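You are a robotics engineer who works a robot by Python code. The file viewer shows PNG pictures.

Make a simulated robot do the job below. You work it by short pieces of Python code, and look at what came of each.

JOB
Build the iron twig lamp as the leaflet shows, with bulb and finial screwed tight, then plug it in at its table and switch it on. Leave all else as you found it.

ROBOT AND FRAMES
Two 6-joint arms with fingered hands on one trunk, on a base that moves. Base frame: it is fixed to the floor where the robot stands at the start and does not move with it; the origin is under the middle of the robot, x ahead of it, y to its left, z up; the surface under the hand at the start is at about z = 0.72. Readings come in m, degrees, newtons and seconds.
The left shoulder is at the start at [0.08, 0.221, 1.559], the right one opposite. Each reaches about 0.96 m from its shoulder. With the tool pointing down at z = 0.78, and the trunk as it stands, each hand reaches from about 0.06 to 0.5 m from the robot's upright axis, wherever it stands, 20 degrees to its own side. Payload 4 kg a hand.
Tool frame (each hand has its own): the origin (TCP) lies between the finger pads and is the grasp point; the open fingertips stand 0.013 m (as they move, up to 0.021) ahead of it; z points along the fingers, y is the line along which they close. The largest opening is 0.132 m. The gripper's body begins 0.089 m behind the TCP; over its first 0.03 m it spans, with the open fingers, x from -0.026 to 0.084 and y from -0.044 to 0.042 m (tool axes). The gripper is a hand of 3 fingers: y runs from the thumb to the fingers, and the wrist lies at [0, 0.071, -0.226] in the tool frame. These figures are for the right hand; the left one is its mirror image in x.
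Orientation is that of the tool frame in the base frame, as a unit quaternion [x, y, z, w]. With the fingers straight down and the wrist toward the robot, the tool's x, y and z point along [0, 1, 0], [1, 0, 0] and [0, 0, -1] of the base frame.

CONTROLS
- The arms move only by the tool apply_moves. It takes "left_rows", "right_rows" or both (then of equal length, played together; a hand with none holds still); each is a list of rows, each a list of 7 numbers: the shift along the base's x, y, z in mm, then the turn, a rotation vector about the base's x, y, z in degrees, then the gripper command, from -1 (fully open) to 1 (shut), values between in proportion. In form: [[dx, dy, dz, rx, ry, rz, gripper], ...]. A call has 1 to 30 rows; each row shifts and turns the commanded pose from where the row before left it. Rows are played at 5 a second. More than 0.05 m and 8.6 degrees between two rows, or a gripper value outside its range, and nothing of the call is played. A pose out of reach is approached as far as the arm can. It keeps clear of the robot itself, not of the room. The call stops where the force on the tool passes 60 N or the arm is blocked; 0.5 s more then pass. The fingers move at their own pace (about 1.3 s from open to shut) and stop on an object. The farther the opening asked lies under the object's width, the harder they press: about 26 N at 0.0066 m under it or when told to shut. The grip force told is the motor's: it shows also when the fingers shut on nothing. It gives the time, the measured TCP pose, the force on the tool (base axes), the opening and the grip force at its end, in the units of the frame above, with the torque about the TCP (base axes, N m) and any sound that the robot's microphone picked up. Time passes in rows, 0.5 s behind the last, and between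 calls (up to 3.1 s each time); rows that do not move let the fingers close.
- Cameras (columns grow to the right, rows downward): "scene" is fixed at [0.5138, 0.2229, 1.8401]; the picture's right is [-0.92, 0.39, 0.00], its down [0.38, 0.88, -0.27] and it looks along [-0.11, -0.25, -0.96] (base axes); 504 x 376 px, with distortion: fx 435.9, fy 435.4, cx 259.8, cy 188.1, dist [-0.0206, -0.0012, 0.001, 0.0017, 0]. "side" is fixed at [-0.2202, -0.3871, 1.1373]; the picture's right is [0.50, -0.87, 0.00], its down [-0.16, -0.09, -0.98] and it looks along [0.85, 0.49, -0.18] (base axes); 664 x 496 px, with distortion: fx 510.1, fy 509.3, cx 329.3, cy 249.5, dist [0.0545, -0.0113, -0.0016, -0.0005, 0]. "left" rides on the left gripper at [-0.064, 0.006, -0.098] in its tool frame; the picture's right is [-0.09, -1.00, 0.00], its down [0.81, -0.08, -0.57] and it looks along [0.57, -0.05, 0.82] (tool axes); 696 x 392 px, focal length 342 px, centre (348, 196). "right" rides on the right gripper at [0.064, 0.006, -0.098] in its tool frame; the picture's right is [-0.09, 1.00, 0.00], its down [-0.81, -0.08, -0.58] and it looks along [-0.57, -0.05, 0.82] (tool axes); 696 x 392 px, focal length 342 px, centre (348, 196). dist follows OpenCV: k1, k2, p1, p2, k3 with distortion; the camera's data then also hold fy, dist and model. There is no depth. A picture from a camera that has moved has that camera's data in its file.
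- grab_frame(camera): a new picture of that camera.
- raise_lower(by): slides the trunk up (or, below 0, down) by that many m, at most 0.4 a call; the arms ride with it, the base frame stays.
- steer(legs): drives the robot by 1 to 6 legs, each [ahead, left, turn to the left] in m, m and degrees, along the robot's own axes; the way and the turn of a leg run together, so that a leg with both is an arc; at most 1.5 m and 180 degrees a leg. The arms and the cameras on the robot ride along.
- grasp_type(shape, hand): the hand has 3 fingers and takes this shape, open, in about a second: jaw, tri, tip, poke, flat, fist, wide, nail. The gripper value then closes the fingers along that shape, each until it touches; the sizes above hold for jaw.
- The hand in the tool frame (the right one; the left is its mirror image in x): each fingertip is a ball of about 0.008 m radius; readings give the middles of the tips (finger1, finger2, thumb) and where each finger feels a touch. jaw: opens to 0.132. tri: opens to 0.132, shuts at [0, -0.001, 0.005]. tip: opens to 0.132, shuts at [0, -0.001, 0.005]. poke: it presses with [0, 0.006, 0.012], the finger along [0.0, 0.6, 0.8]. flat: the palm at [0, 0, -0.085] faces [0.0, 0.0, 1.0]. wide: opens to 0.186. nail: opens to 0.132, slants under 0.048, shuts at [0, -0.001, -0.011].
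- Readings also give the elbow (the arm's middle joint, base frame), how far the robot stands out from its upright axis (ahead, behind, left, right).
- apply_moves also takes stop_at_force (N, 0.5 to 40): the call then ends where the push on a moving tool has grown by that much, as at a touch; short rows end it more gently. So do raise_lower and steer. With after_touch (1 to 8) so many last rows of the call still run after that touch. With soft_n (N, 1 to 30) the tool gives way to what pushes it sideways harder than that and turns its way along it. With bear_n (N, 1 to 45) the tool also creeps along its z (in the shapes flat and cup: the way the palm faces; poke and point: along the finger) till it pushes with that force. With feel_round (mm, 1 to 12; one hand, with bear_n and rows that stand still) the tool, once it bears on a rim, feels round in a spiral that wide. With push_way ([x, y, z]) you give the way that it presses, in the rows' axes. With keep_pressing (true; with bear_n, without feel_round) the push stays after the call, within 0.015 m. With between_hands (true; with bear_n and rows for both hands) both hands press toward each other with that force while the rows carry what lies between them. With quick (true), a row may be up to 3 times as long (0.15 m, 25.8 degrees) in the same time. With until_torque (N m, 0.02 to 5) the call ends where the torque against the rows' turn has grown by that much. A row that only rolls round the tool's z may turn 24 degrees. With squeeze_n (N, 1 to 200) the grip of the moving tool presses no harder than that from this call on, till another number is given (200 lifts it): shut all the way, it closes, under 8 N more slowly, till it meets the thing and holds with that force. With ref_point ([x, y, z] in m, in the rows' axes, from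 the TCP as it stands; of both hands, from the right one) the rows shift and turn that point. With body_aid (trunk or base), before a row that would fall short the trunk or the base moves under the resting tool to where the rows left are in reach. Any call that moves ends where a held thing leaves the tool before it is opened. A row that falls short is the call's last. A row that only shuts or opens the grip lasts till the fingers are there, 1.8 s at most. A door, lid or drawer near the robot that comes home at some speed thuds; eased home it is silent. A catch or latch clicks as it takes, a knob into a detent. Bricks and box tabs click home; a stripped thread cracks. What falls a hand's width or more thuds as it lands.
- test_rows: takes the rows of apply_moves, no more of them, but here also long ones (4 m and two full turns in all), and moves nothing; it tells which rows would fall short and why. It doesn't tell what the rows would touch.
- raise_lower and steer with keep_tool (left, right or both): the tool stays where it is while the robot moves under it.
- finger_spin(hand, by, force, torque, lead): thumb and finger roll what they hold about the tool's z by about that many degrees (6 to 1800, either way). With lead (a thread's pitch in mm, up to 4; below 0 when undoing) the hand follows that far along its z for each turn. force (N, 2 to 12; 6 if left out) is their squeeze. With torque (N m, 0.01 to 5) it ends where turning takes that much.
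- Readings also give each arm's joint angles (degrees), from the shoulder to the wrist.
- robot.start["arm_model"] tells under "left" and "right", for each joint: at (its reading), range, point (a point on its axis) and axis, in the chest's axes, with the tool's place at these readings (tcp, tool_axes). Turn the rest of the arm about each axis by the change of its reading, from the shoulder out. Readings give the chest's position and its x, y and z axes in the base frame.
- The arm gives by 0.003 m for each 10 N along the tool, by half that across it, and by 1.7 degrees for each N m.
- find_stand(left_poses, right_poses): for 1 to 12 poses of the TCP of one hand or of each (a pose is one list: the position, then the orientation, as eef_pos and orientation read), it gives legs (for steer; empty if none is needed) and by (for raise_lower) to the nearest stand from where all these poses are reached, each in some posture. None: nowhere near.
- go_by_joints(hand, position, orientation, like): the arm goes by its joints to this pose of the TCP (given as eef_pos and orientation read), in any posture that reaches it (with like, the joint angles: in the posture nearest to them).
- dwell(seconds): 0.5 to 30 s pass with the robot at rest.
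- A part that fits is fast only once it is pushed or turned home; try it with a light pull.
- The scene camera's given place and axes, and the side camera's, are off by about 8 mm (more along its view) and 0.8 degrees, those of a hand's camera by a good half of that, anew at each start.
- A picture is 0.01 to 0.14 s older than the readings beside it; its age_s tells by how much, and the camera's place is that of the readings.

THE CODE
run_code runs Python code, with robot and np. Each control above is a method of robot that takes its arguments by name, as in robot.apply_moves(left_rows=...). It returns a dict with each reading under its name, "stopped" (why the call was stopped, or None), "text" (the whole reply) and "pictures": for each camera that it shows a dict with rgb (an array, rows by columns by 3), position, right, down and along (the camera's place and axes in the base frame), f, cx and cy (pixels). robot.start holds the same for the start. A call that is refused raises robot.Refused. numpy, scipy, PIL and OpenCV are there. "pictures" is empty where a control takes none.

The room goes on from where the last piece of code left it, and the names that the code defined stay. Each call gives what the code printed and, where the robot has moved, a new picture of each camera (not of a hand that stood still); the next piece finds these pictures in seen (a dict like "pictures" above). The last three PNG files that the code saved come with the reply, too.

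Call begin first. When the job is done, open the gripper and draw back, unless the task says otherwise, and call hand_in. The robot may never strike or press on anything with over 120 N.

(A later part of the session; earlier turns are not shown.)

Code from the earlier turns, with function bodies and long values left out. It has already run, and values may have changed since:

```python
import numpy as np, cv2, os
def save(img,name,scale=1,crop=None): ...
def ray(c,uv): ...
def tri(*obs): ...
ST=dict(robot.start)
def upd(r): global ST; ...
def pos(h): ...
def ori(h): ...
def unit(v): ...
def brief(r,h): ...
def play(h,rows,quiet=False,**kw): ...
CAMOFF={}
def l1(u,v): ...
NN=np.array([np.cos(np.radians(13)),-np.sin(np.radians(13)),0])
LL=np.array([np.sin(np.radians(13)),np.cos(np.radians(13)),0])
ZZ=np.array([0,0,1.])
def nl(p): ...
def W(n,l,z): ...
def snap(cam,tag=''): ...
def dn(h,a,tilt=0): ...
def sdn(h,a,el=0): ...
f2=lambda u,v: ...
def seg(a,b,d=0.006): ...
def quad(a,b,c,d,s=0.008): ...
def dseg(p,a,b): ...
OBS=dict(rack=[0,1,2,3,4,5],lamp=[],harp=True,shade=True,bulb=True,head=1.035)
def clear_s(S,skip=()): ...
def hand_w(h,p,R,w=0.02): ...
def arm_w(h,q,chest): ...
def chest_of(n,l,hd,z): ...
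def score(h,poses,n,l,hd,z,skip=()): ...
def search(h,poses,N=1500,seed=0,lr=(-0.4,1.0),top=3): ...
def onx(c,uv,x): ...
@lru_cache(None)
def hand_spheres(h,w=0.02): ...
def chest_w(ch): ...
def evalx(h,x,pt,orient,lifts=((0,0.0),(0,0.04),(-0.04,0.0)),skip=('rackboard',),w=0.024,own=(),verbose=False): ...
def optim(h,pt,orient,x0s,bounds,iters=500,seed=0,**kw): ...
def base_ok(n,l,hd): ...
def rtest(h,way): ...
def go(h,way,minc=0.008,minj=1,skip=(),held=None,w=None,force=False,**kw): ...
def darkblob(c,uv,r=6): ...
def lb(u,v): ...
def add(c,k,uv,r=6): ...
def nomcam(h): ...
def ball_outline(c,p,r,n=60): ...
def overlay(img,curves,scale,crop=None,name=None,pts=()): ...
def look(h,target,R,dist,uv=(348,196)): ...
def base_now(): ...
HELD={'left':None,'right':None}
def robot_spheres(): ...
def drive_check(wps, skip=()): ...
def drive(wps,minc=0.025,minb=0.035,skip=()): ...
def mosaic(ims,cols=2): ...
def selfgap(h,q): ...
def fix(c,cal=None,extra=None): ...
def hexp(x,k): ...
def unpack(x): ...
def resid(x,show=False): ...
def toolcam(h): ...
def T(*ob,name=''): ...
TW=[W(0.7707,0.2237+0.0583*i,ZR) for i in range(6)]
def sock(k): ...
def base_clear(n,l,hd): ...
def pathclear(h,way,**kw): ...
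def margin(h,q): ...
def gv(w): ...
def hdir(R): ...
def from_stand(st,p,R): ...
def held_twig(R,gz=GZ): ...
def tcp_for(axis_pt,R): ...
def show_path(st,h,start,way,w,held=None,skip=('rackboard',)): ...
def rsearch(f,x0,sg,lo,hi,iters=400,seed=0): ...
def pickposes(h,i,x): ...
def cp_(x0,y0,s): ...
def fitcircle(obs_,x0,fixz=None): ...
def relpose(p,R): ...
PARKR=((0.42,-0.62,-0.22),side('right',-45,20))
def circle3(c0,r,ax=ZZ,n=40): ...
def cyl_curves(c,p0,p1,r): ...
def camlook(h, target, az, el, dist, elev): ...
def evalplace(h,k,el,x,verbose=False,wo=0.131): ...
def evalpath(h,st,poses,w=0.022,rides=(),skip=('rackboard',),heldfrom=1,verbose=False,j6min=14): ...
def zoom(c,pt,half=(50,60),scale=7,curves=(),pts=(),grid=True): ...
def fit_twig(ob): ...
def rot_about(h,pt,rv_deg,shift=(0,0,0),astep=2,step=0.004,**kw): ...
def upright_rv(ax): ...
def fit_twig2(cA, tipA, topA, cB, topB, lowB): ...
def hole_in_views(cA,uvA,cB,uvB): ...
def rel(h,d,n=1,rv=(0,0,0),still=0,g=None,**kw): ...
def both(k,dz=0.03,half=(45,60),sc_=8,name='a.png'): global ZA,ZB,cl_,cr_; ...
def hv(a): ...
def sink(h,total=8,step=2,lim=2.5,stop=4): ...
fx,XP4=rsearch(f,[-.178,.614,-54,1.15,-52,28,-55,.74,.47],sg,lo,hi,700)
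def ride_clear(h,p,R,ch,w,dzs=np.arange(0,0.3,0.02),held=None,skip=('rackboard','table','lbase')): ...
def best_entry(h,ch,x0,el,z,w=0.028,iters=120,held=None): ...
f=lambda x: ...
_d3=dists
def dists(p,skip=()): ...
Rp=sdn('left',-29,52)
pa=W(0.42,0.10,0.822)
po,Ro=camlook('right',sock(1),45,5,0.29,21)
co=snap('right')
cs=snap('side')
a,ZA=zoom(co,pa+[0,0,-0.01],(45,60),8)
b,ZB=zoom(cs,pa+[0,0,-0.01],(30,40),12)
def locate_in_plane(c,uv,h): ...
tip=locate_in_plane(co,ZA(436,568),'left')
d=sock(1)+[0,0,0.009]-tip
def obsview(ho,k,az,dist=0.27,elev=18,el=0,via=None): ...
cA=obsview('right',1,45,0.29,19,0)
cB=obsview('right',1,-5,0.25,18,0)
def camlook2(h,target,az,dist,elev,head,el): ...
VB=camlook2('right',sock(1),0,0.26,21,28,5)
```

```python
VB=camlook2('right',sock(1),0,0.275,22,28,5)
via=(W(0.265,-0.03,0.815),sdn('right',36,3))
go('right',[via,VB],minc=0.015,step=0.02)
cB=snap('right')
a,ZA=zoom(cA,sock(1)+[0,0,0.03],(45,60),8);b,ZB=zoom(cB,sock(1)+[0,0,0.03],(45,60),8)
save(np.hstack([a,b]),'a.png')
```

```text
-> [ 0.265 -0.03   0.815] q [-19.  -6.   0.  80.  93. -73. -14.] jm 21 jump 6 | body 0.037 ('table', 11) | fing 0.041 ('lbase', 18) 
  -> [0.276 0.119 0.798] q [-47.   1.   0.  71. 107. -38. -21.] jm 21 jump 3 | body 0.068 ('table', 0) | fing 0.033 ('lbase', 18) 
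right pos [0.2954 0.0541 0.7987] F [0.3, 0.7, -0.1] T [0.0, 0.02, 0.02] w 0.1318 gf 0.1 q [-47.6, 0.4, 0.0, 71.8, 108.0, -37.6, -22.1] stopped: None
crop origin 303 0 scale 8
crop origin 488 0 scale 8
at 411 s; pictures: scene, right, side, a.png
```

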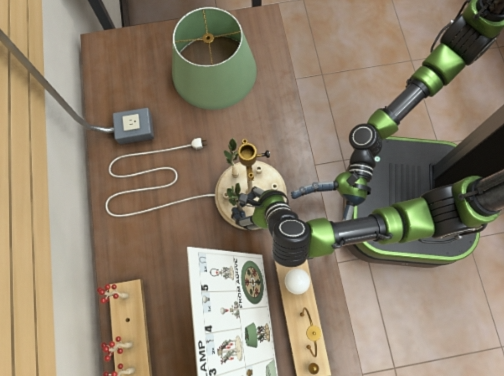

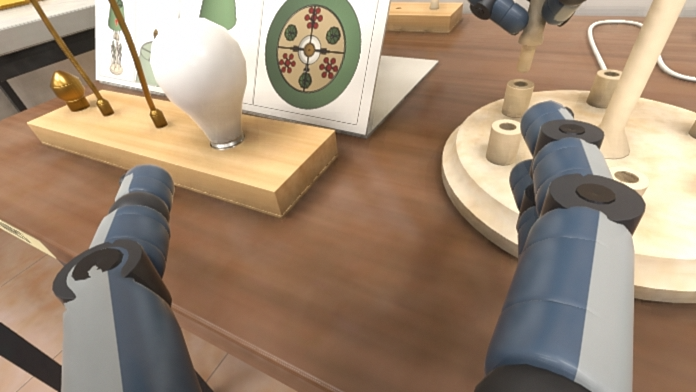

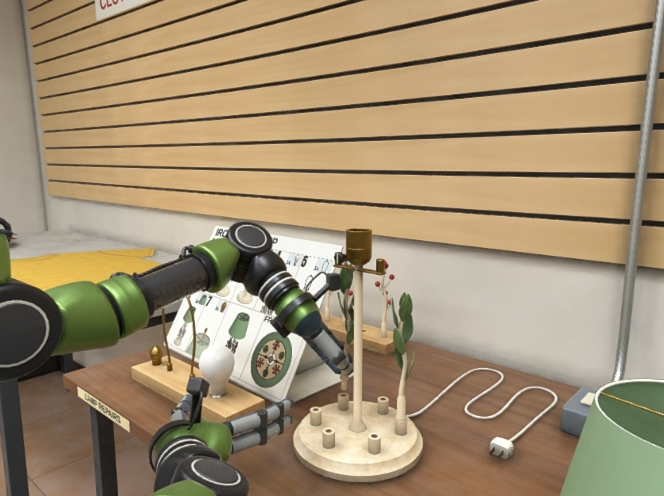

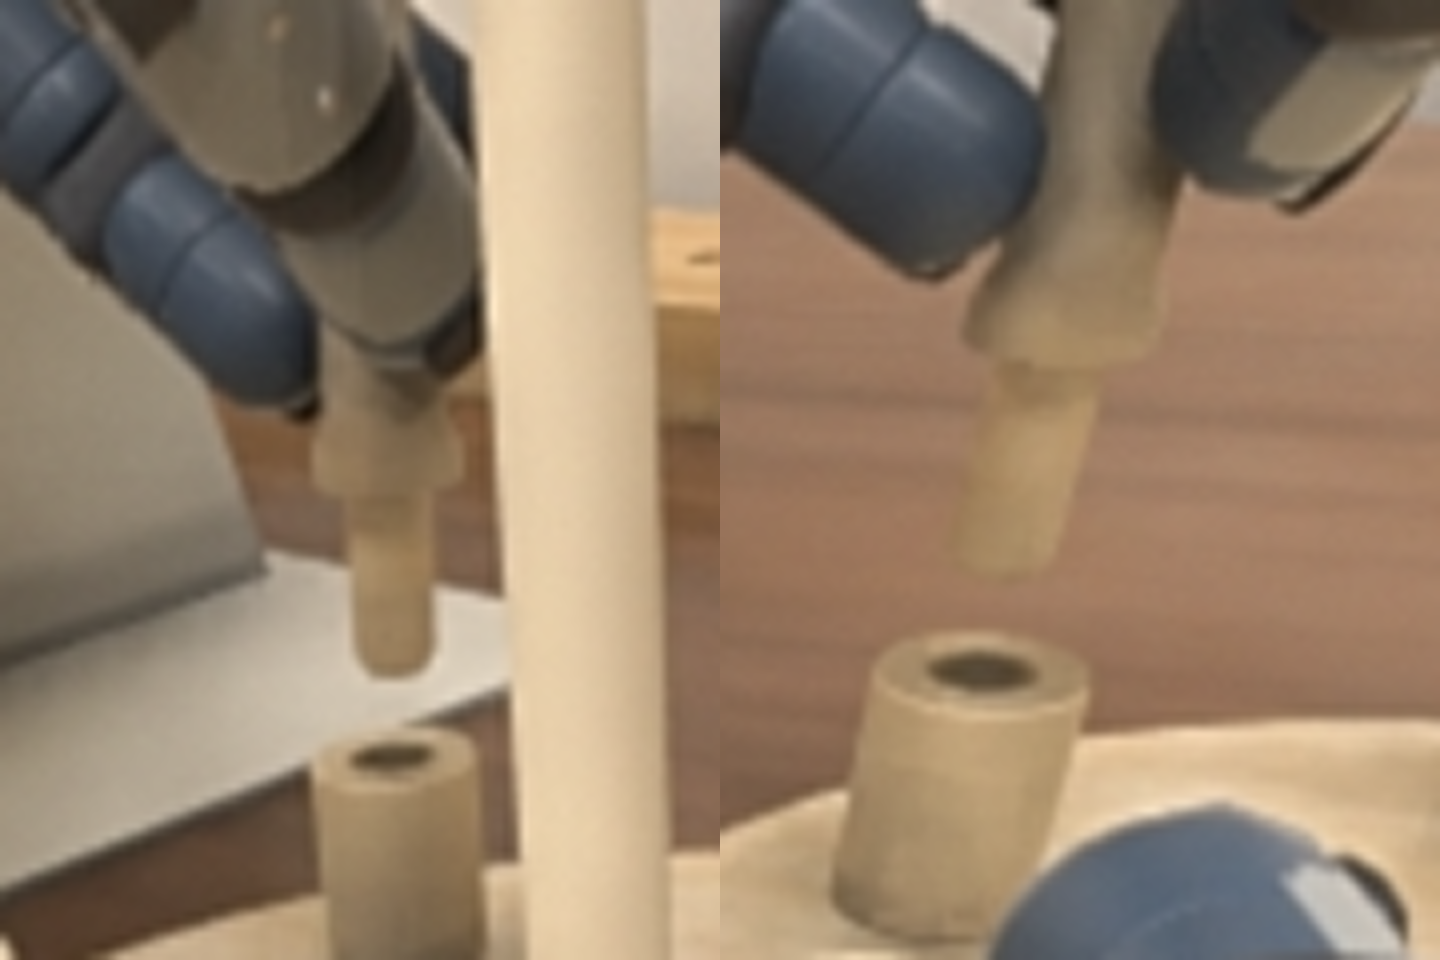

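```python
def anchor(c,uv,P3):
    # shift the camera sideways so that the ray through uv meets P3
    cf=dict(fix(c));o,v=ray(cf,uv);d=np.array(P3)-o;cf['position']=o+(d-v*(d@v));return cf
def peg_fit(views,P3):
    # views: (cam, hole uv, tip uv, upper axis uv)
    cs=[anchor(c,h,P3) for c,h,t,u in views]
    tip,e=tri(*[(c,v[2]) for c,v in zip(cs,views)])
    ns=[unit(np.cross(ray(c,v[2])[1],ray(c,v[3])[1])) for c,v in zip(cs,views)]
    ax=np.linalg.svd(np.array(ns))[2][-1];ax*=np.sign(ax[2])
    print('tip-hole nl mm',np.round(nl(tip-P3)*1000,1),e,'lean',np.round(np.degrees(nl(ax)[:2]),1));return tip,ax
tip,ax=peg_fit([(cA,ZA(391,755),ZA(394,668),ZA(388,465)),(cB,ZB(262,671),ZB(283,567),ZB(386,80))],sock(1))
rv=upright_rv(ax)
r=rot_about('left',tip,rv,sock(1)+[0,0,0.003]-tip,astep=1.2,step=0.003)
cB=snap('right');cs=snap('side')
a,ZA=zoom(cs,sock(1)+[0,0,0.02],(22,30),16);b,ZB=zoom(cB,sock(1)+[0,0,0.03],(45,60),8)
save(np.hstack([a,b]),'a.png')
```

```text
tip-hole nl mm [1.9 0.3 8.5] [0.0, 0.0] lean [6.1 1.5]
left pos [ 0.4509 -0.031   0.8143] F [0.7, -0.2, -0.3] T [0.01, -0.04, 0.03] w 0.0077 gf 7.2 q [16.3, 5.1, 0.0, 95.1, 51.1, -87.6, 46.3] stopped: None
crop origin 320 352 scale 16
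crop origin 488 0 scale 8
at 413 s; pictures: scene, left, side, a.png
```

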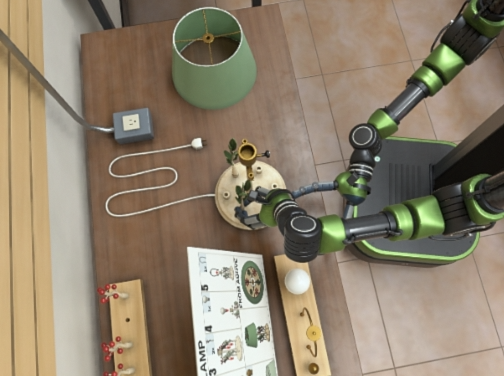

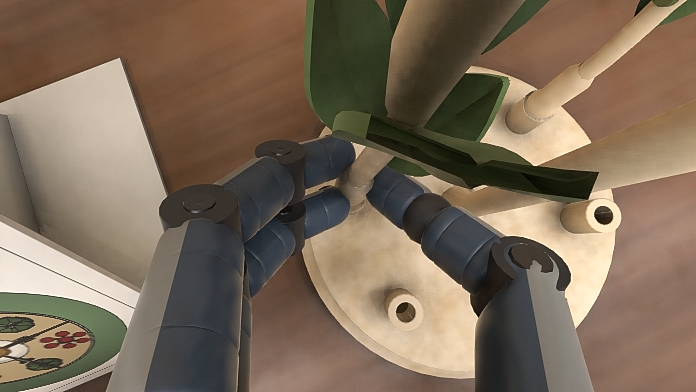

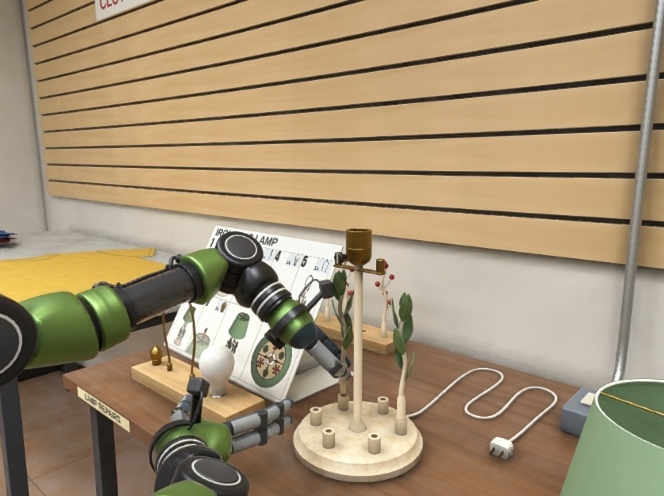

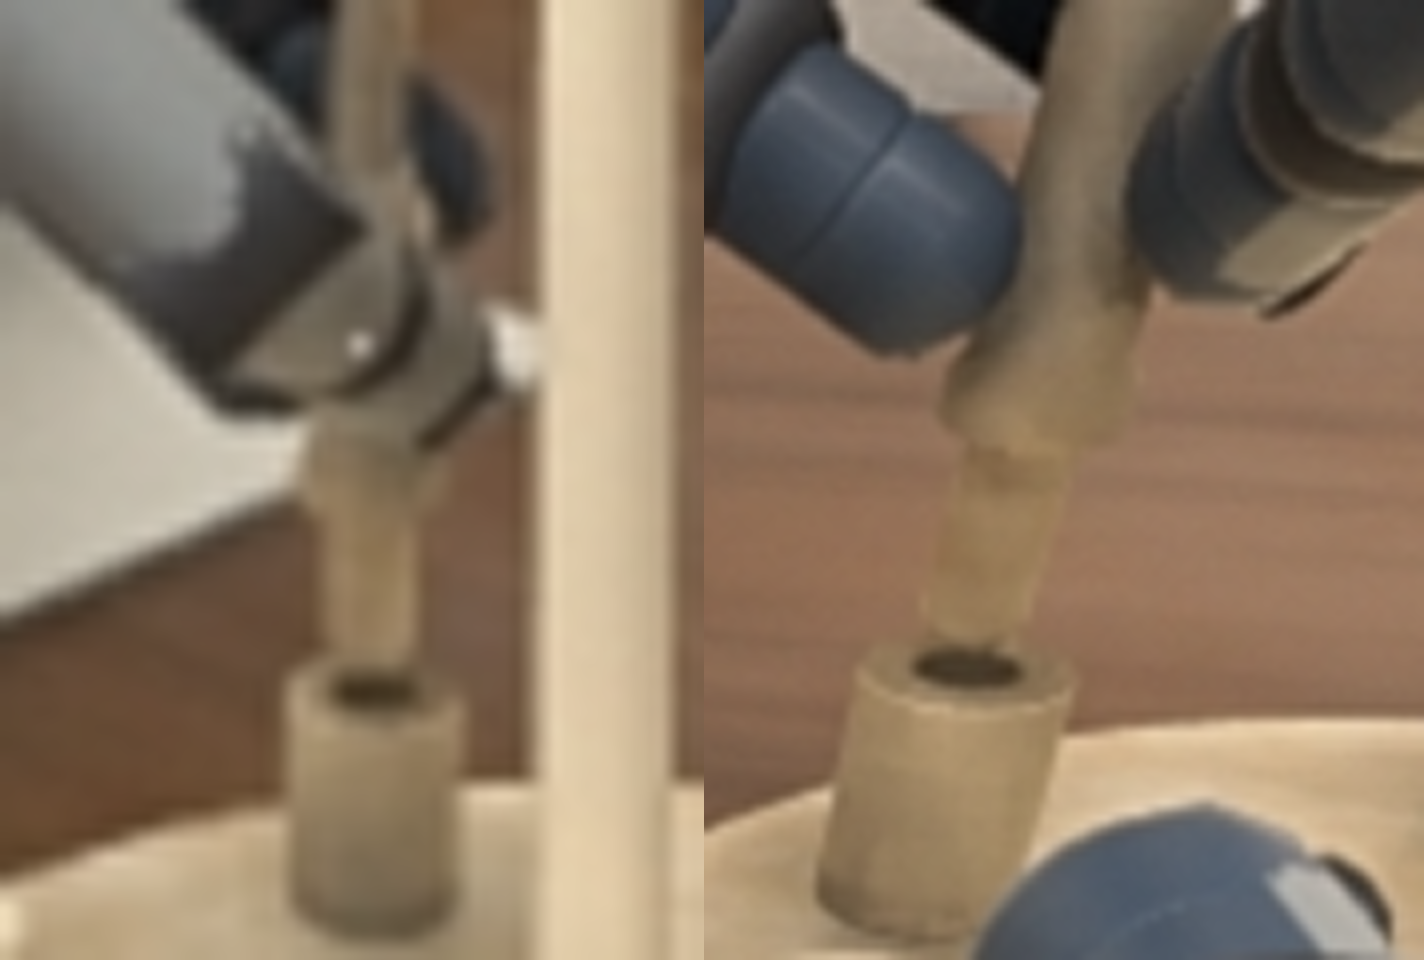

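```python
rel('left',0.6*NN,1,quiet=True)
r=sink('left',9,step=1.5,lim=1.5,stop=4)
if not r['stopped'] and r['left_mean force'][2]<1.5:
    r=sink('left',20,step=2,lim=5,stop=6)
def two(k,ho):
    global cB,cs,ZA,ZB
    cB=snap(ho);cs=snap('side')
    a,ZA=zoom(cs,sock(k)+[0,0,0.02],(22,30),16);b,ZB=zoom(cB,sock(k)+[0,0,0.03],(45,60),8)
    save(np.hstack([a,b]),'a.png')
two(1,'right')
```

```text
sank 0.5 [0.52, 0.17, -0.45] None
sank 0.6 [0.35, -0.25, -0.44] None
sank 3.5 [-0.54, 0.13, -0.13] None
sank 4.6 [0.21, 0.32, -0.63] None
sank 7.1 [-0.08, 0.3, -0.44] None
sank 7.4 [0.3, 0.24, -0.4] None
sank 2.1 [0.04, -0.19, -0.5] None
sank 5.0 [0.1, 0.62, 0.0] None
sank 6.2 [-0.49, -0.04, -0.9] None
sank 8.1 [0.45, 0.24, 0.91] None
sank 10.4 [-0.38, 0.03, 0.31] None
sank 12.5 [0.95, 0.32, 2.19] None
sank 12.0 [1.53, 0.7, 3.45] None
sank 13.7 [1.6, 2.02, 6.4] None
crop origin 320 352 scale 16
crop origin 488 0 scale 8
at 430 s; pictures: scene, left, side, a.png
```

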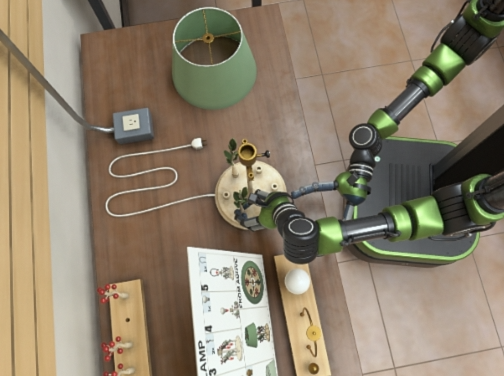

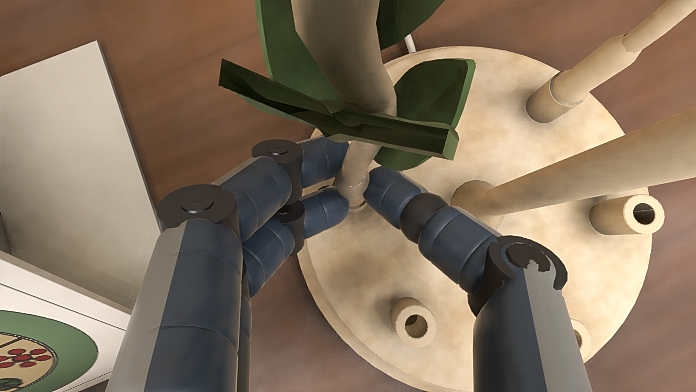

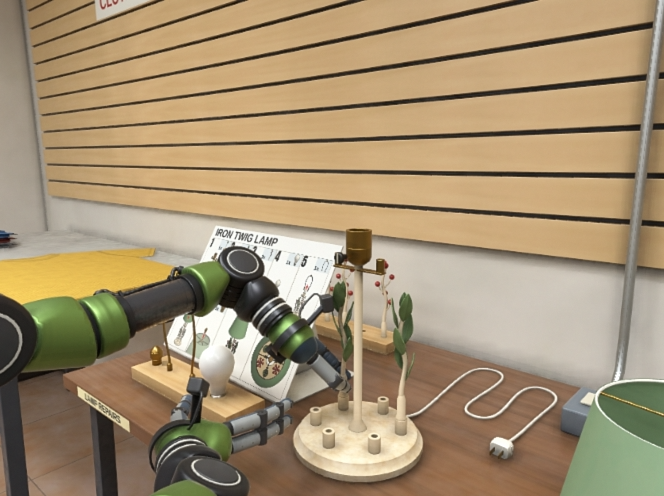

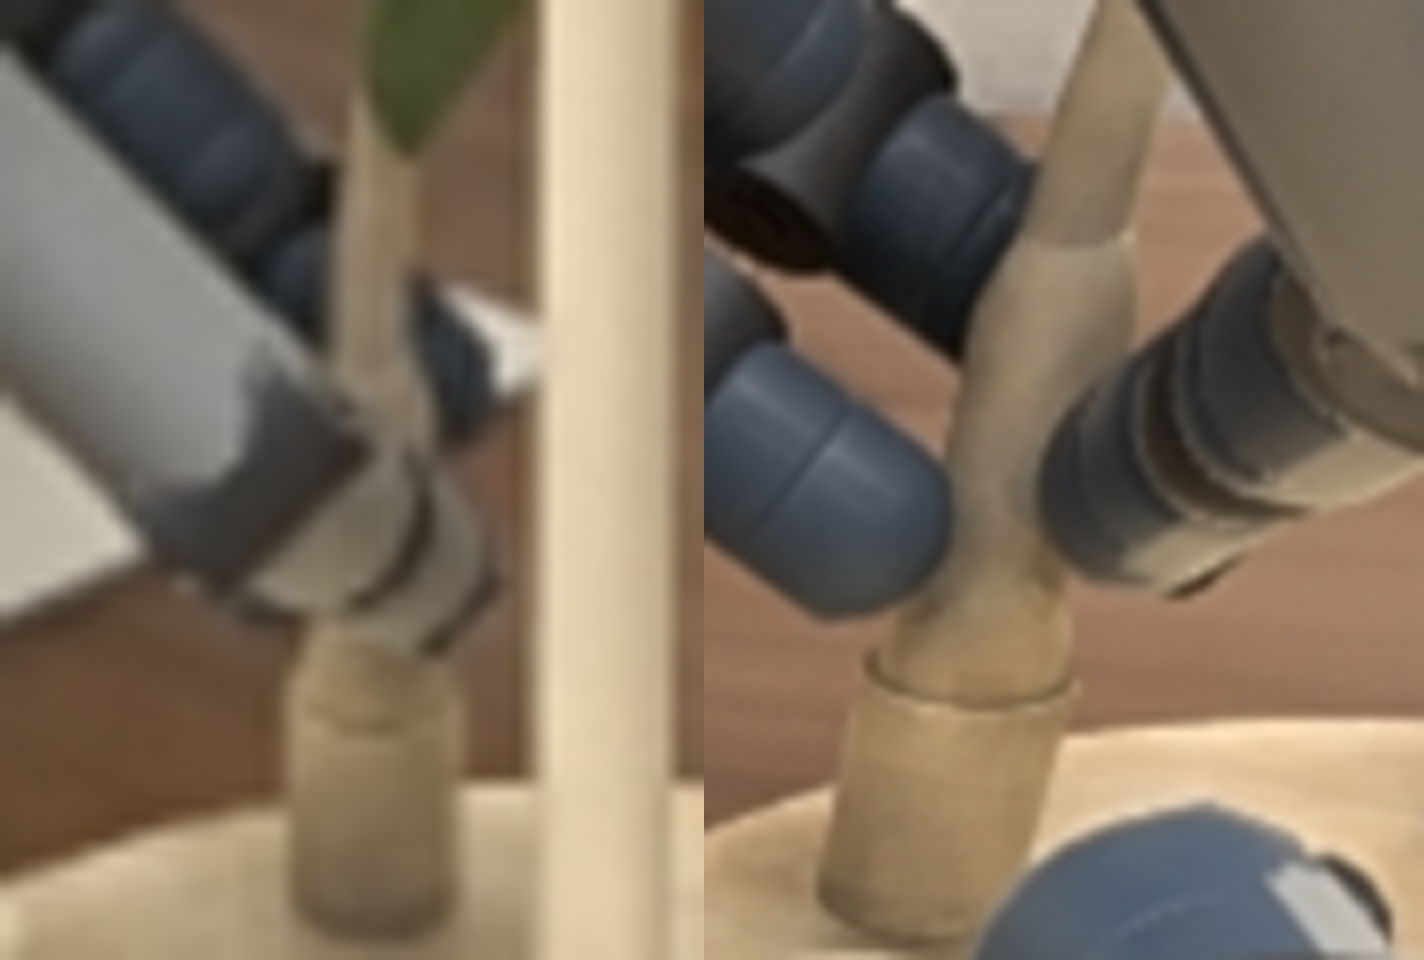

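```python
def pulltest(h,lim=2.2,n=7):
    z0=pos(h)[2];tot=0
    for i in range(n):
        r=rel(h,(0,0,1.2),1,still=3,quiet=True);tot+=1.2;F=r[h+'_mean force'];print('up %.1f'%((pos(h)[2]-z0)*1000),F)
        if F[2]<-lim: rel(h,(0,0,-1.3),1,quiet=True);return True
    return False
ok=pulltest('left');print('fast',ok)
two(1,'right')
if ok:
    play('left',[[0,0,0,0,0,0,gv(0.024)]]*2,squeeze_n=16);HELD['left']=None
    h_=hdir(ori('left'));p=pos('left')
    go('left',[(p-0.05*h_+[0,0,0.004]+0.004*LL,ori('left'))],skip=('lbase',),minc=0.0,step=0.008,stop_at_force=5)
    OBS['lamp']=[5,1]
```

```text
up 0.2 [2.56, 0.96, 4.76]
up 0.4 [1.81, 0.62, 3.16]
up 0.6 [2.66, 0.38, 1.25]
up 1.0 [1.83, 0.73, -0.54]
up 2.3 [1.3, 1.79, -3.93]
fast True
crop origin 320 352 scale 16
crop origin 489 0 scale 8
left pos [ 0.452  -0.0314  0.7937] F [0.0, 0.9, 0.2] T [0.03, -0.02, 0.0] w 0.0242 gf 0.0 q [16.2, 5.1, 0.0, 91.6, 51.3, -85.4, 43.6] stopped: None
  -> [0.402 0.096 0.798] q [ 20.  -1.   0.  99.  52. -90.  42.] jm 25 jump 2 | body 0.041 ('stem', 3) | fing 0.017 ('stem', 36) 
left pos [0.4138 0.0028 0.7996] F [0.1, -0.5, 0.4] T [0.03, -0.02, -0.02] w 0.0241 gf 0.0 q [20.2, -1.6, 0.0, 100.2, 51.9, -89.6, 42.6] stopped: None
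at 439 s; pictures: scene, left, side, a.png
```

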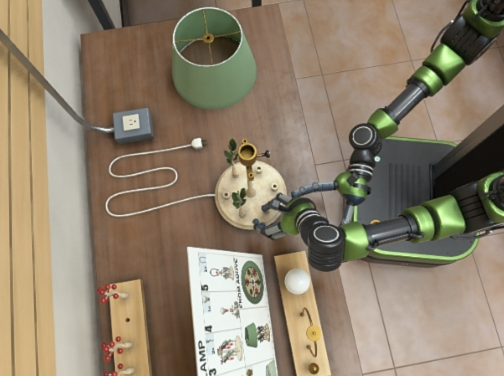

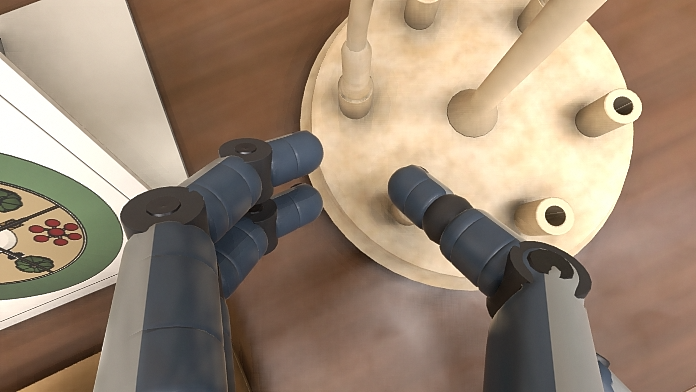

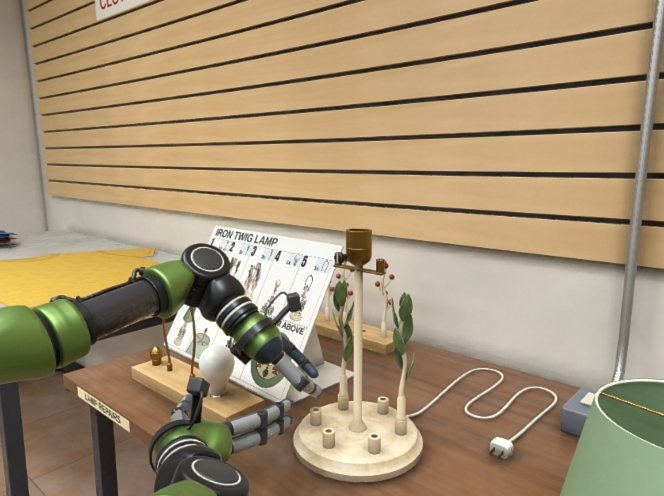

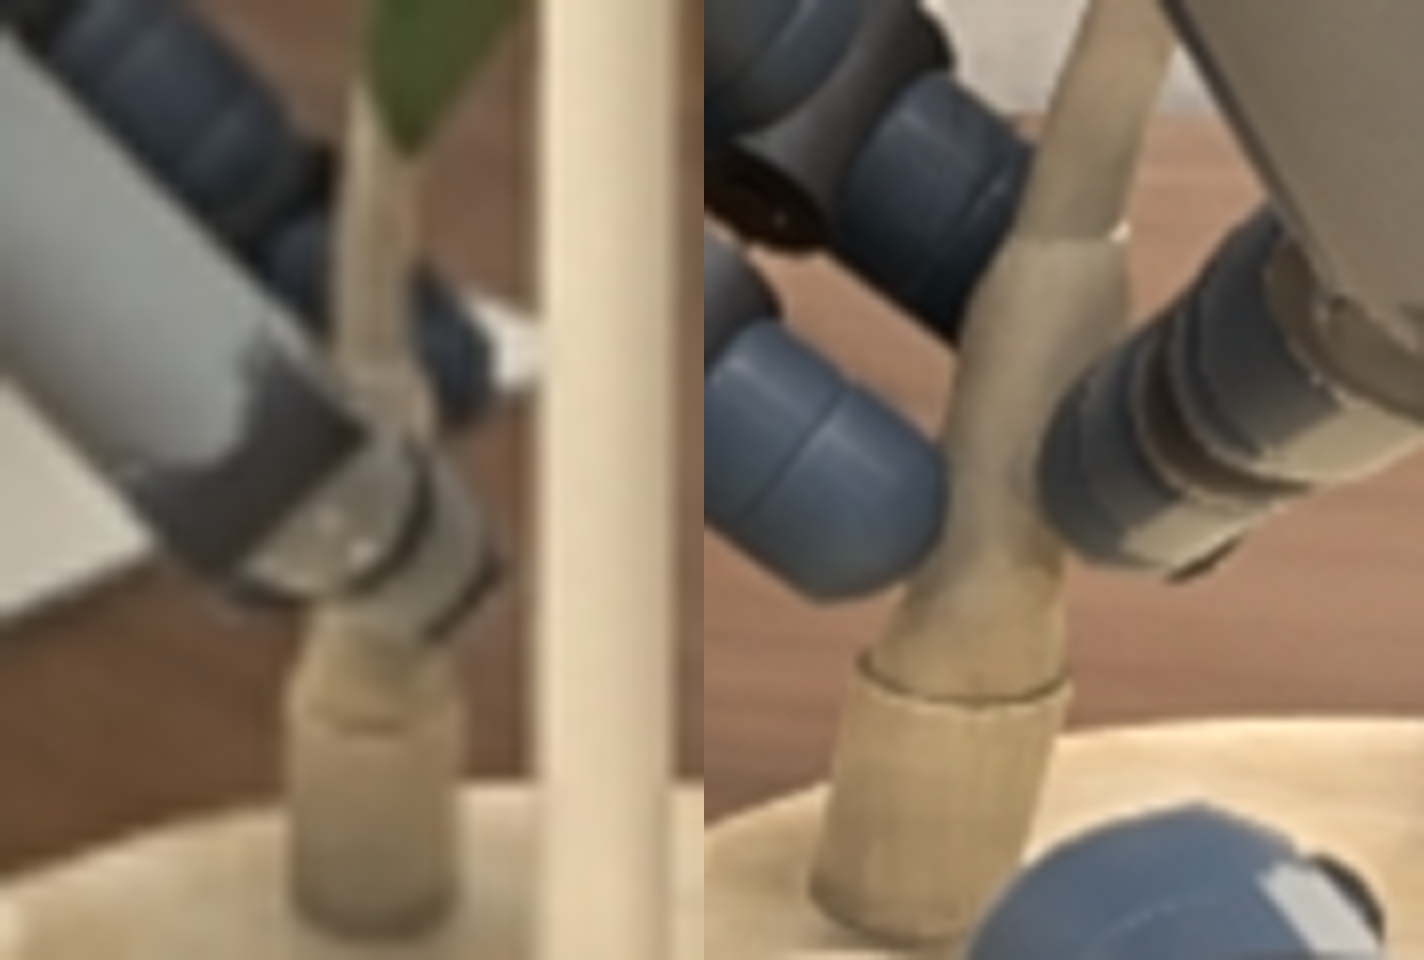

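```python
OBS['rack']=[0,2,3,4]
go('right',[via,(W(0.25,-0.16,0.92),sdn('right',30,10)),(W(0.22,-0.35,1.05),sdn('right',0,15))])
go('left',[(W(0.36,0.14,0.86),sdn('left',-25,40)),(W(0.35,0.20,1.0),sdn('left',-15,30))])
n0,l0,h0=base_now();drive([(n0,l0,h0,1.52-ST['chest position'][2])])
go('right',[relpose(*PARKR)])
ch=chest_of(*XP4[:4])
pe,Re=best_entry('left',ch,[0.745,0.505,-55],30,0.782,iters=200)
play('left',[[0,0,0,0,0,0,gv(0.028)]]*2,quiet=True)
pr,Rr=from_stand(XP4[:4],pe,Re);print(nl(pr))
go('left',[(pr,Rr)])
drive([(-0.26,0.10,h0,0),(-0.27,0.55,h0,0),(-0.27,0.55,XP4[2],0),(XP4[0],XP4[1],XP4[2],0)])
dz=ST['chest position'][2]-XP4[3]
go('left',[(pe+[0,0,dz],Re)])
n0,l0,h0=base_now();c,b=drive_check([(n0,l0,h0,-dz)])
```

```text
-> [ 0.265 -0.03   0.815] q [-18.  -6.   0.  80.  93. -73. -14.] jm 21 jump 3 | body 0.069 ('table', 0) | fing 0.024 ('other', 0) 
  -> [ 0.25 -0.16  0.92] q [  3. -12.   0. 109.  82. -90.  13.] jm 15 jump 3 | body 0.089 ('table', 0) | fing 0.080 ('lbase', 18) 
  -> [ 0.22 -0.35  1.05] q [ 28. -12.   0. 134.  77. -91.  42.] jm 12 jump 2 | body 0.207 ('table', 0) | fing 0.128 ('shade', 18) 
right pos [ 0.1351 -0.3903  1.0499] F [0.5, -0.7, -0.2] T [0.01, 0.01, -0.02] w 0.1318 gf 0.0 q [28.3, -13.1, 0.0, 135.1, 77.4, -91.0, 42.2] stopped: None
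  -> [0.36 0.14 0.86] q [ 31.  -8.   0. 113.  61. -96.  42.] jm 19 jump 2 | body 0.039 ('ltw1', 3) | fing 0.027 ('lbase', 32) 
  -> [0.35 0.2  1.  ] q [ 42.  -9.   0. 132.  69. -99.  53.] jm 15 jump 2 | body 0.100 ('harp', 11) | fing 0.073 ('bulb', 8) 
left pos [0.3864 0.117  1.0009] F [0.7, 0.6, 0.4] T [0.02, -0.01, -0.01] w 0.0241 gf 0.0 q [42.4, -8.8, 0.0, 132.5, 69.1, -99.4, 52.9] stopped: None
  drive [ -0.2101  -0.0044 -15.1      0.1869] base 0.202 [('0.121', 'head', 36), ('0.223', 'shade', 18), ('0.380', 'rear', 3)]
base [ -0.21   -0.004 -15.1  ] chest z 1.5175
  -> [ 0.036 -0.713  1.297] q [ 64.   5.   0. 132.  58. -83.  67.] jm 8 jump 2 | body 0.255 ('other', 23) | fing 0.297 ('green', 18) 
right pos [-0.1266 -0.7031  1.2974] F [-0.3, 0.2, 0.1] T [0.01, -0.04, -0.01] w 0.1318 gf 0.1 q [64.7, 5.1, 0.0, 132.6, 58.5, -83.3, 66.6] stopped: None
[  0.745   0.508 -53.9  ] (0.030152019022315645, ((0.030152019022315645, 'grey', 7), (0.020115798660583824, 'tw4', 32), array([  57.,   47.,    0.,   48.,   68., -101.,   21.])))
[0.5695 0.5071 1.1707]
  -> [0.569 0.507 1.171] q [  58.   47.    0.   47.   68. -101.   21.] jm 10 jump 6 | body 0.234 ('leaflet', 0) | fing 0.165 ('leaflet', 0) 
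left pos [0.6729 0.3678 1.1708] F [-0.1, -0.7, 0.6] T [0.01, 0.05, 0.01] w 0.0275 gf 0.2 q [58.1, 47.3, 0.0, 47.5, 68.3, -102.3, 20.6] stopped: None
  drive [ -0.26   0.1  -15.1    0.  ] base 0.152 [('0.165', 'leaflet', 0), ('0.339', 'green', 36), ('0.433', 'rear', 3)]
  drive [ -0.27   0.55 -15.1    0.  ] base 0.079 [('0.185', 'leaflet', 0), ('0.349', 'green', 36), ('0.426', 'rear', 3)]
  drive [ -0.27     0.55   -55.2208   0.    ] base 0.077 [('0.137', 'wall', 16), ('0.191', 'rear', 77), ('0.425', 'rear', 3)]
  drive [ -0.1806   0.6197 -55.2208   0.    ] base 0.047 [('0.053', 'wall', 16), ('0.206', 'rear', 77), ('0.438', 'rear', 3)]
base [ -0.184   0.62  -55.4  ] chest z 1.5184
  -> [0.745 0.508 1.17 ] q [  58.   48.    0.   46.   68. -102.   20.] jm 13 jump 2 | body 0.095 ('wall', 11) | fing 0.057 ('wall', 16) 
left pos [0.8415 0.3276 1.1697] F [-0.6, -0.4, 0.1] T [0.02, 0.02, -0.02] w 0.0275 gf 0.1 q [58.4, 46.8, 0.0, 48.6, 68.1, -102.1, 21.3] stopped: None
  drive [ -0.184    0.62   -55.4     -0.3884] base 0.050 [('0.017', 'rackboard', 0), ('0.121', 'rear', 0), ('0.231', 'grey', 3)]
at 470 s; pictures: scene, right, left, side
```

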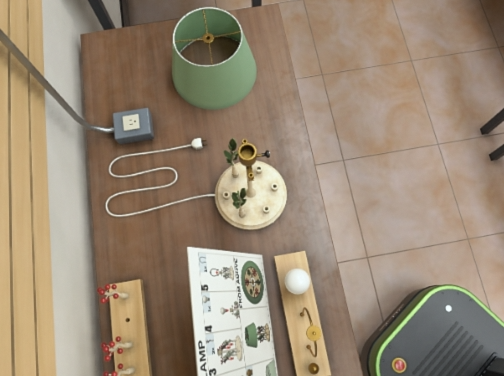

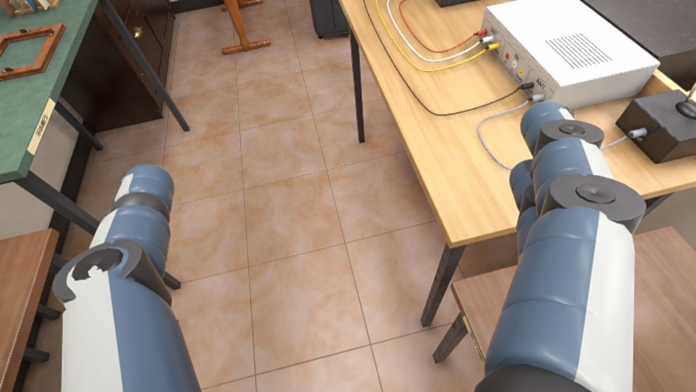

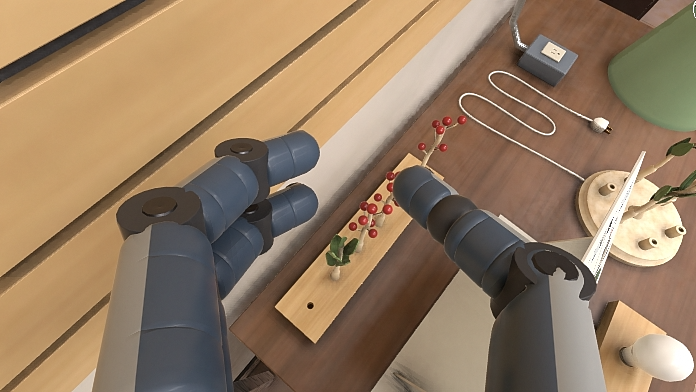

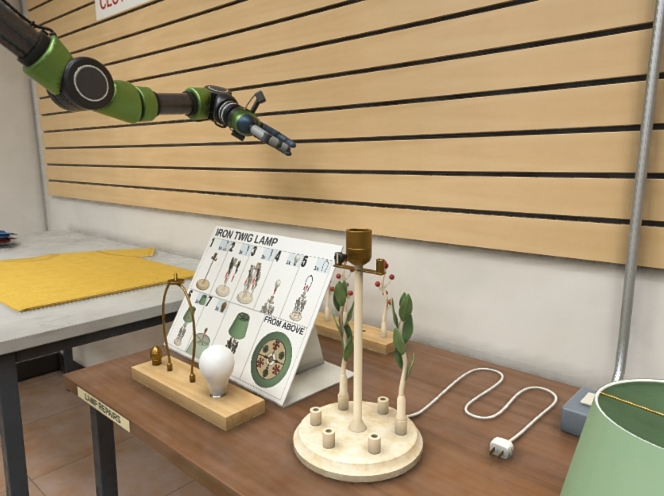

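```python
r=upd(robot.raise_lower(by=-0.15));r=upd(robot.raise_lower(by=float(-dz+0.15),stop_at_force=6));brief(r,'left');print(nl(pos('left')))
if not r['stopped']:
    GZ=0.021
    Rg=sdn('left',-52.5,28);pg=tcp_for(TW[4]+[0,0,GZ],Rg);hd_=hdir(Rg)
    pathclear('left',[(pg-0.02*hd_+[0,0,.004],Rg),(pg,Rg)],skip=('rackboard','tw4'))
    go('left',[(pg-0.02*hd_+[0,0,.004],Rg)],skip=('rackboard',),minc=0.008,step=0.008,astep=2,stop_at_force=6)
    c=snap('left')
    overlay(c['rgb'],sum([cyl_curves(c,TW[i],TW[i]+[0,0,.03],0.0075) for i in (4,3)],[]),4,(240,0,600,260),'a.png');
```

```text
left pos [0.8407 0.3295 0.782 ] F [-0.2, 0.7, -0.5] T [0.0, 0.01, 0.0] w 0.0275 gf 0.1 q [58.4, 46.8, 0.0, 48.4, 68.1, -102.0, 21.2] stopped: None
[0.745  0.5102 0.782 ]
  -> [0.756 0.476 0.77 ] q [ 55.  49.   0.  41.  69. -95.  16.] jm 16 jump 4 | body 0.023 ('grey', 11) | fing 0.029 ('table', 0) 
  -> [0.768 0.46  0.766] q [ 54.  54.   0.  30.  68. -92.  12.] jm 21 jump 6 | body 0.019 ('grey', 11) | fing 0.025 ('table', 0) 
  -> [0.756 0.476 0.77 ] q [ 55.  49.   0.  41.  69. -95.  16.] jm 16 jump 4 | body 0.023 ('grey', 11) | fing 0.012 ('tw4', 16) 
left pos [0.8433 0.2933 0.7695] F [-0.9, 0.6, -0.3] T [0.0, 0.01, -0.04] w 0.0275 gf 0.0 q [55.5, 48.1, 0.0, 42.7, 69.1, -96.2, 17.2] stopped: None
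at 490 s; pictures: scene, right, left, side, a.png
```

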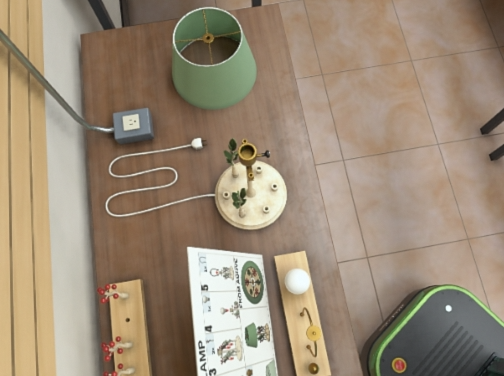

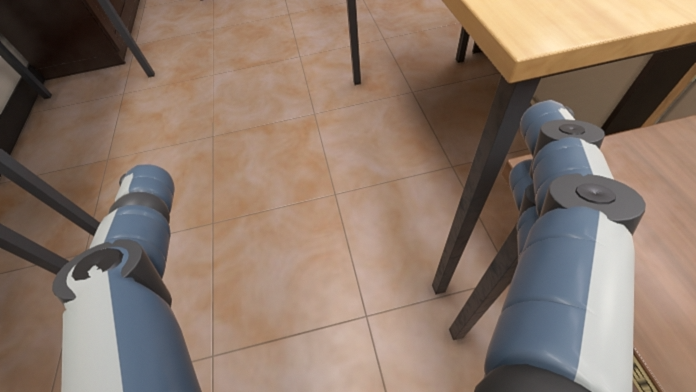

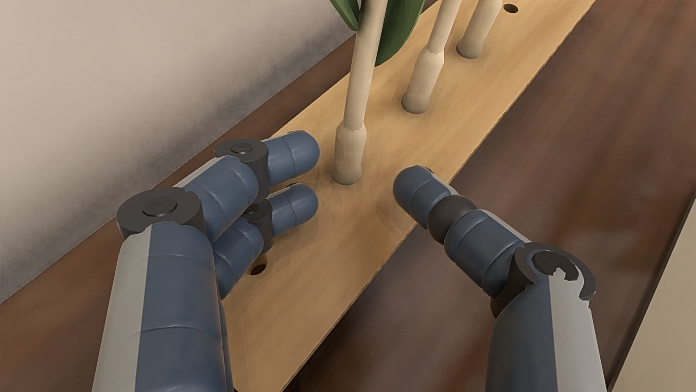

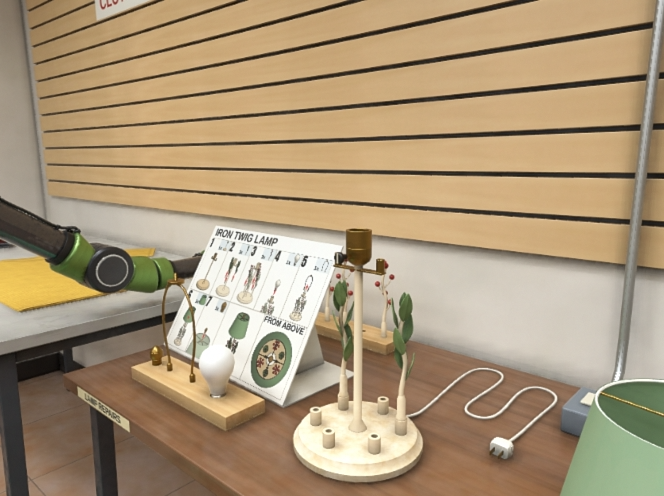

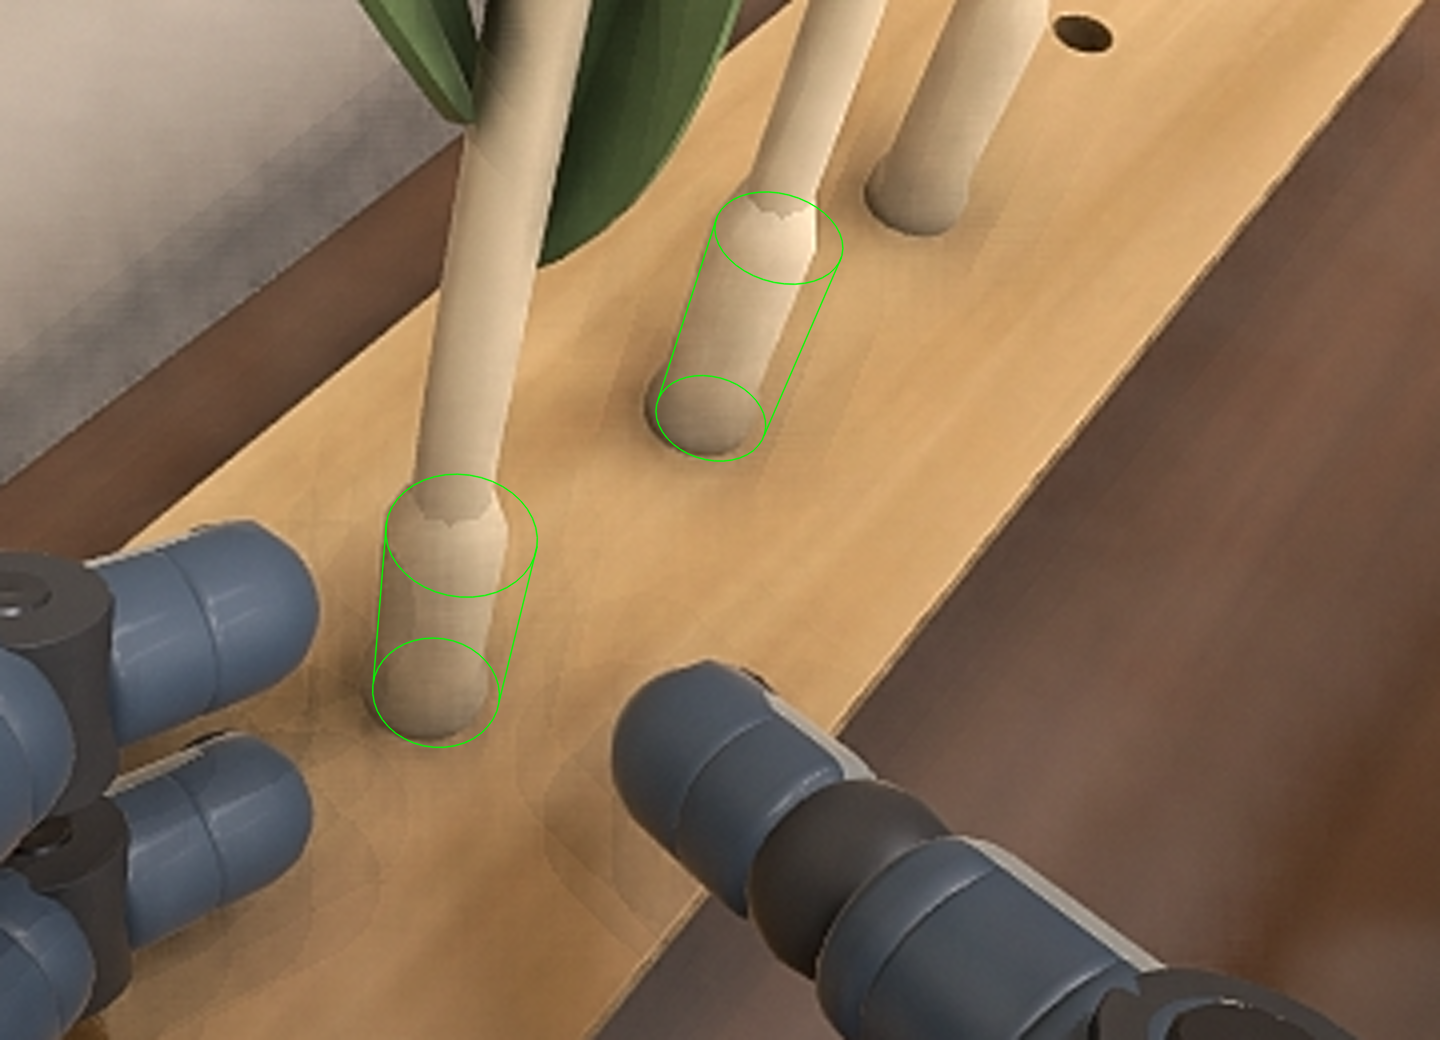

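```python
d=0.0205*hd_+[0,0,-0.0037]+0.001*unit(Rg[:,1]*[1,1,0])
r=rel('left',d*1000,4,stop_at_force=4);print(nl(pos('left')-pg)*1000)
ims=[snap('left')]
r=play('left',[[0,0,0,0,0,0,1]]*3,squeeze_n=10);print(r.get('left_touch'),r['left_fingertips'])
ims.append(snap('left'))
if r.get('left_touch') and all(t is not None for t in r['left_touch']):
    r=rel('left',(0,0,27),6,still=1);print(r.get('left_touch'))
    OBS['rack']=[0,2,3];HELD['left']=held_twig(Rg)
    go('left',[(pos('left')-0.016*hd_+0.004*LL,ori('left'))],skip=('rackboard',),step=0.004)
    ims.append(snap('left'))
    n0,l0,h0=base_now()
    c,b=drive_check([(n0,l0,h0,0.36)],skip=('rackboard',))
    if c>0.008:
        r=upd(robot.raise_lower(by=0.36));brief(r,'left')
save(np.hstack([overlay(c['rgb'],[],3,(270,0,450,300)) for c in ims]),'a.png')
```

```text
left pos [0.8528 0.2746 0.7674] F [1.1, 0.2, 0.1] T [0.0, -0.03, -0.03] w 0.0275 gf 0.1 q [54.2, 53.3, 0.0, 32.2, 68.8, -93.0, 12.6] stopped: None
[ 0.9975 -0.792   1.1935]
left pos [0.8528 0.2748 0.7676] F [0.0, 0.0, 0.3] T [0.01, -0.03, 0.0] w 0.0064 gf 9.9 q [54.2, 53.3, 0.0, 32.3, 68.7, -93.0, 12.7] stopped: None
[[-0.01, 0.0077, 0.0028], [0.0096, 0.0084, 0.0072], [0.0, -0.0038, 0.0038]] [[-0.0118, 0.0113, 0.0055], [0.0116, 0.0128, 0.0047], [-0.0001, -0.0095, 0.0039]]
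left pos [0.8539 0.2747 0.7932] F [-0.1, 0.3, -0.5] T [-0.06, 0.0, 0.02] w 0.0048 gf 10.2 q [54.1, 51.7, 0.0, 39.7, 69.2, -95.1, 18.3] stopped: None
[[-0.0053, 0.0088, -0.0024], [0.0087, 0.0076, 0.0062], [0.0021, -0.0021, 0.0027]]
  -> [0.76  0.476 0.793] q [ 55.  50.   0.  42.  69. -97.  19.] jm 18 jump 3 | body 0.036 ('leaflet', 32) | fing 0.039 ('tw3', 36) | held 0.021 ('tw3', 9)
left pos [0.8481 0.2929 0.7944] F [-0.1, 0.4, -0.1] T [-0.01, 0.02, 0.02] w 0.0048 gf 9.8 q [55.6, 49.0, 0.0, 45.0, 69.5, -97.4, 20.1] stopped: None
  drive [ -0.184   0.62  -55.4     0.36 ] base 0.050 [('0.030', 'tw3', 99), ('0.121', 'rear', 0), ('0.243', 'grey', 3)]
left pos [0.8475 0.2915 1.1532] F [-0.2, 0.4, -0.3] T [-0.01, -0.02, 0.01] w 0.0049 gf 4.8 q [55.7, 48.8, 0.0, 46.0, 69.5, -97.7, 20.8] stopped: None
at 500 s; pictures: scene, right, left, side, a.png
```

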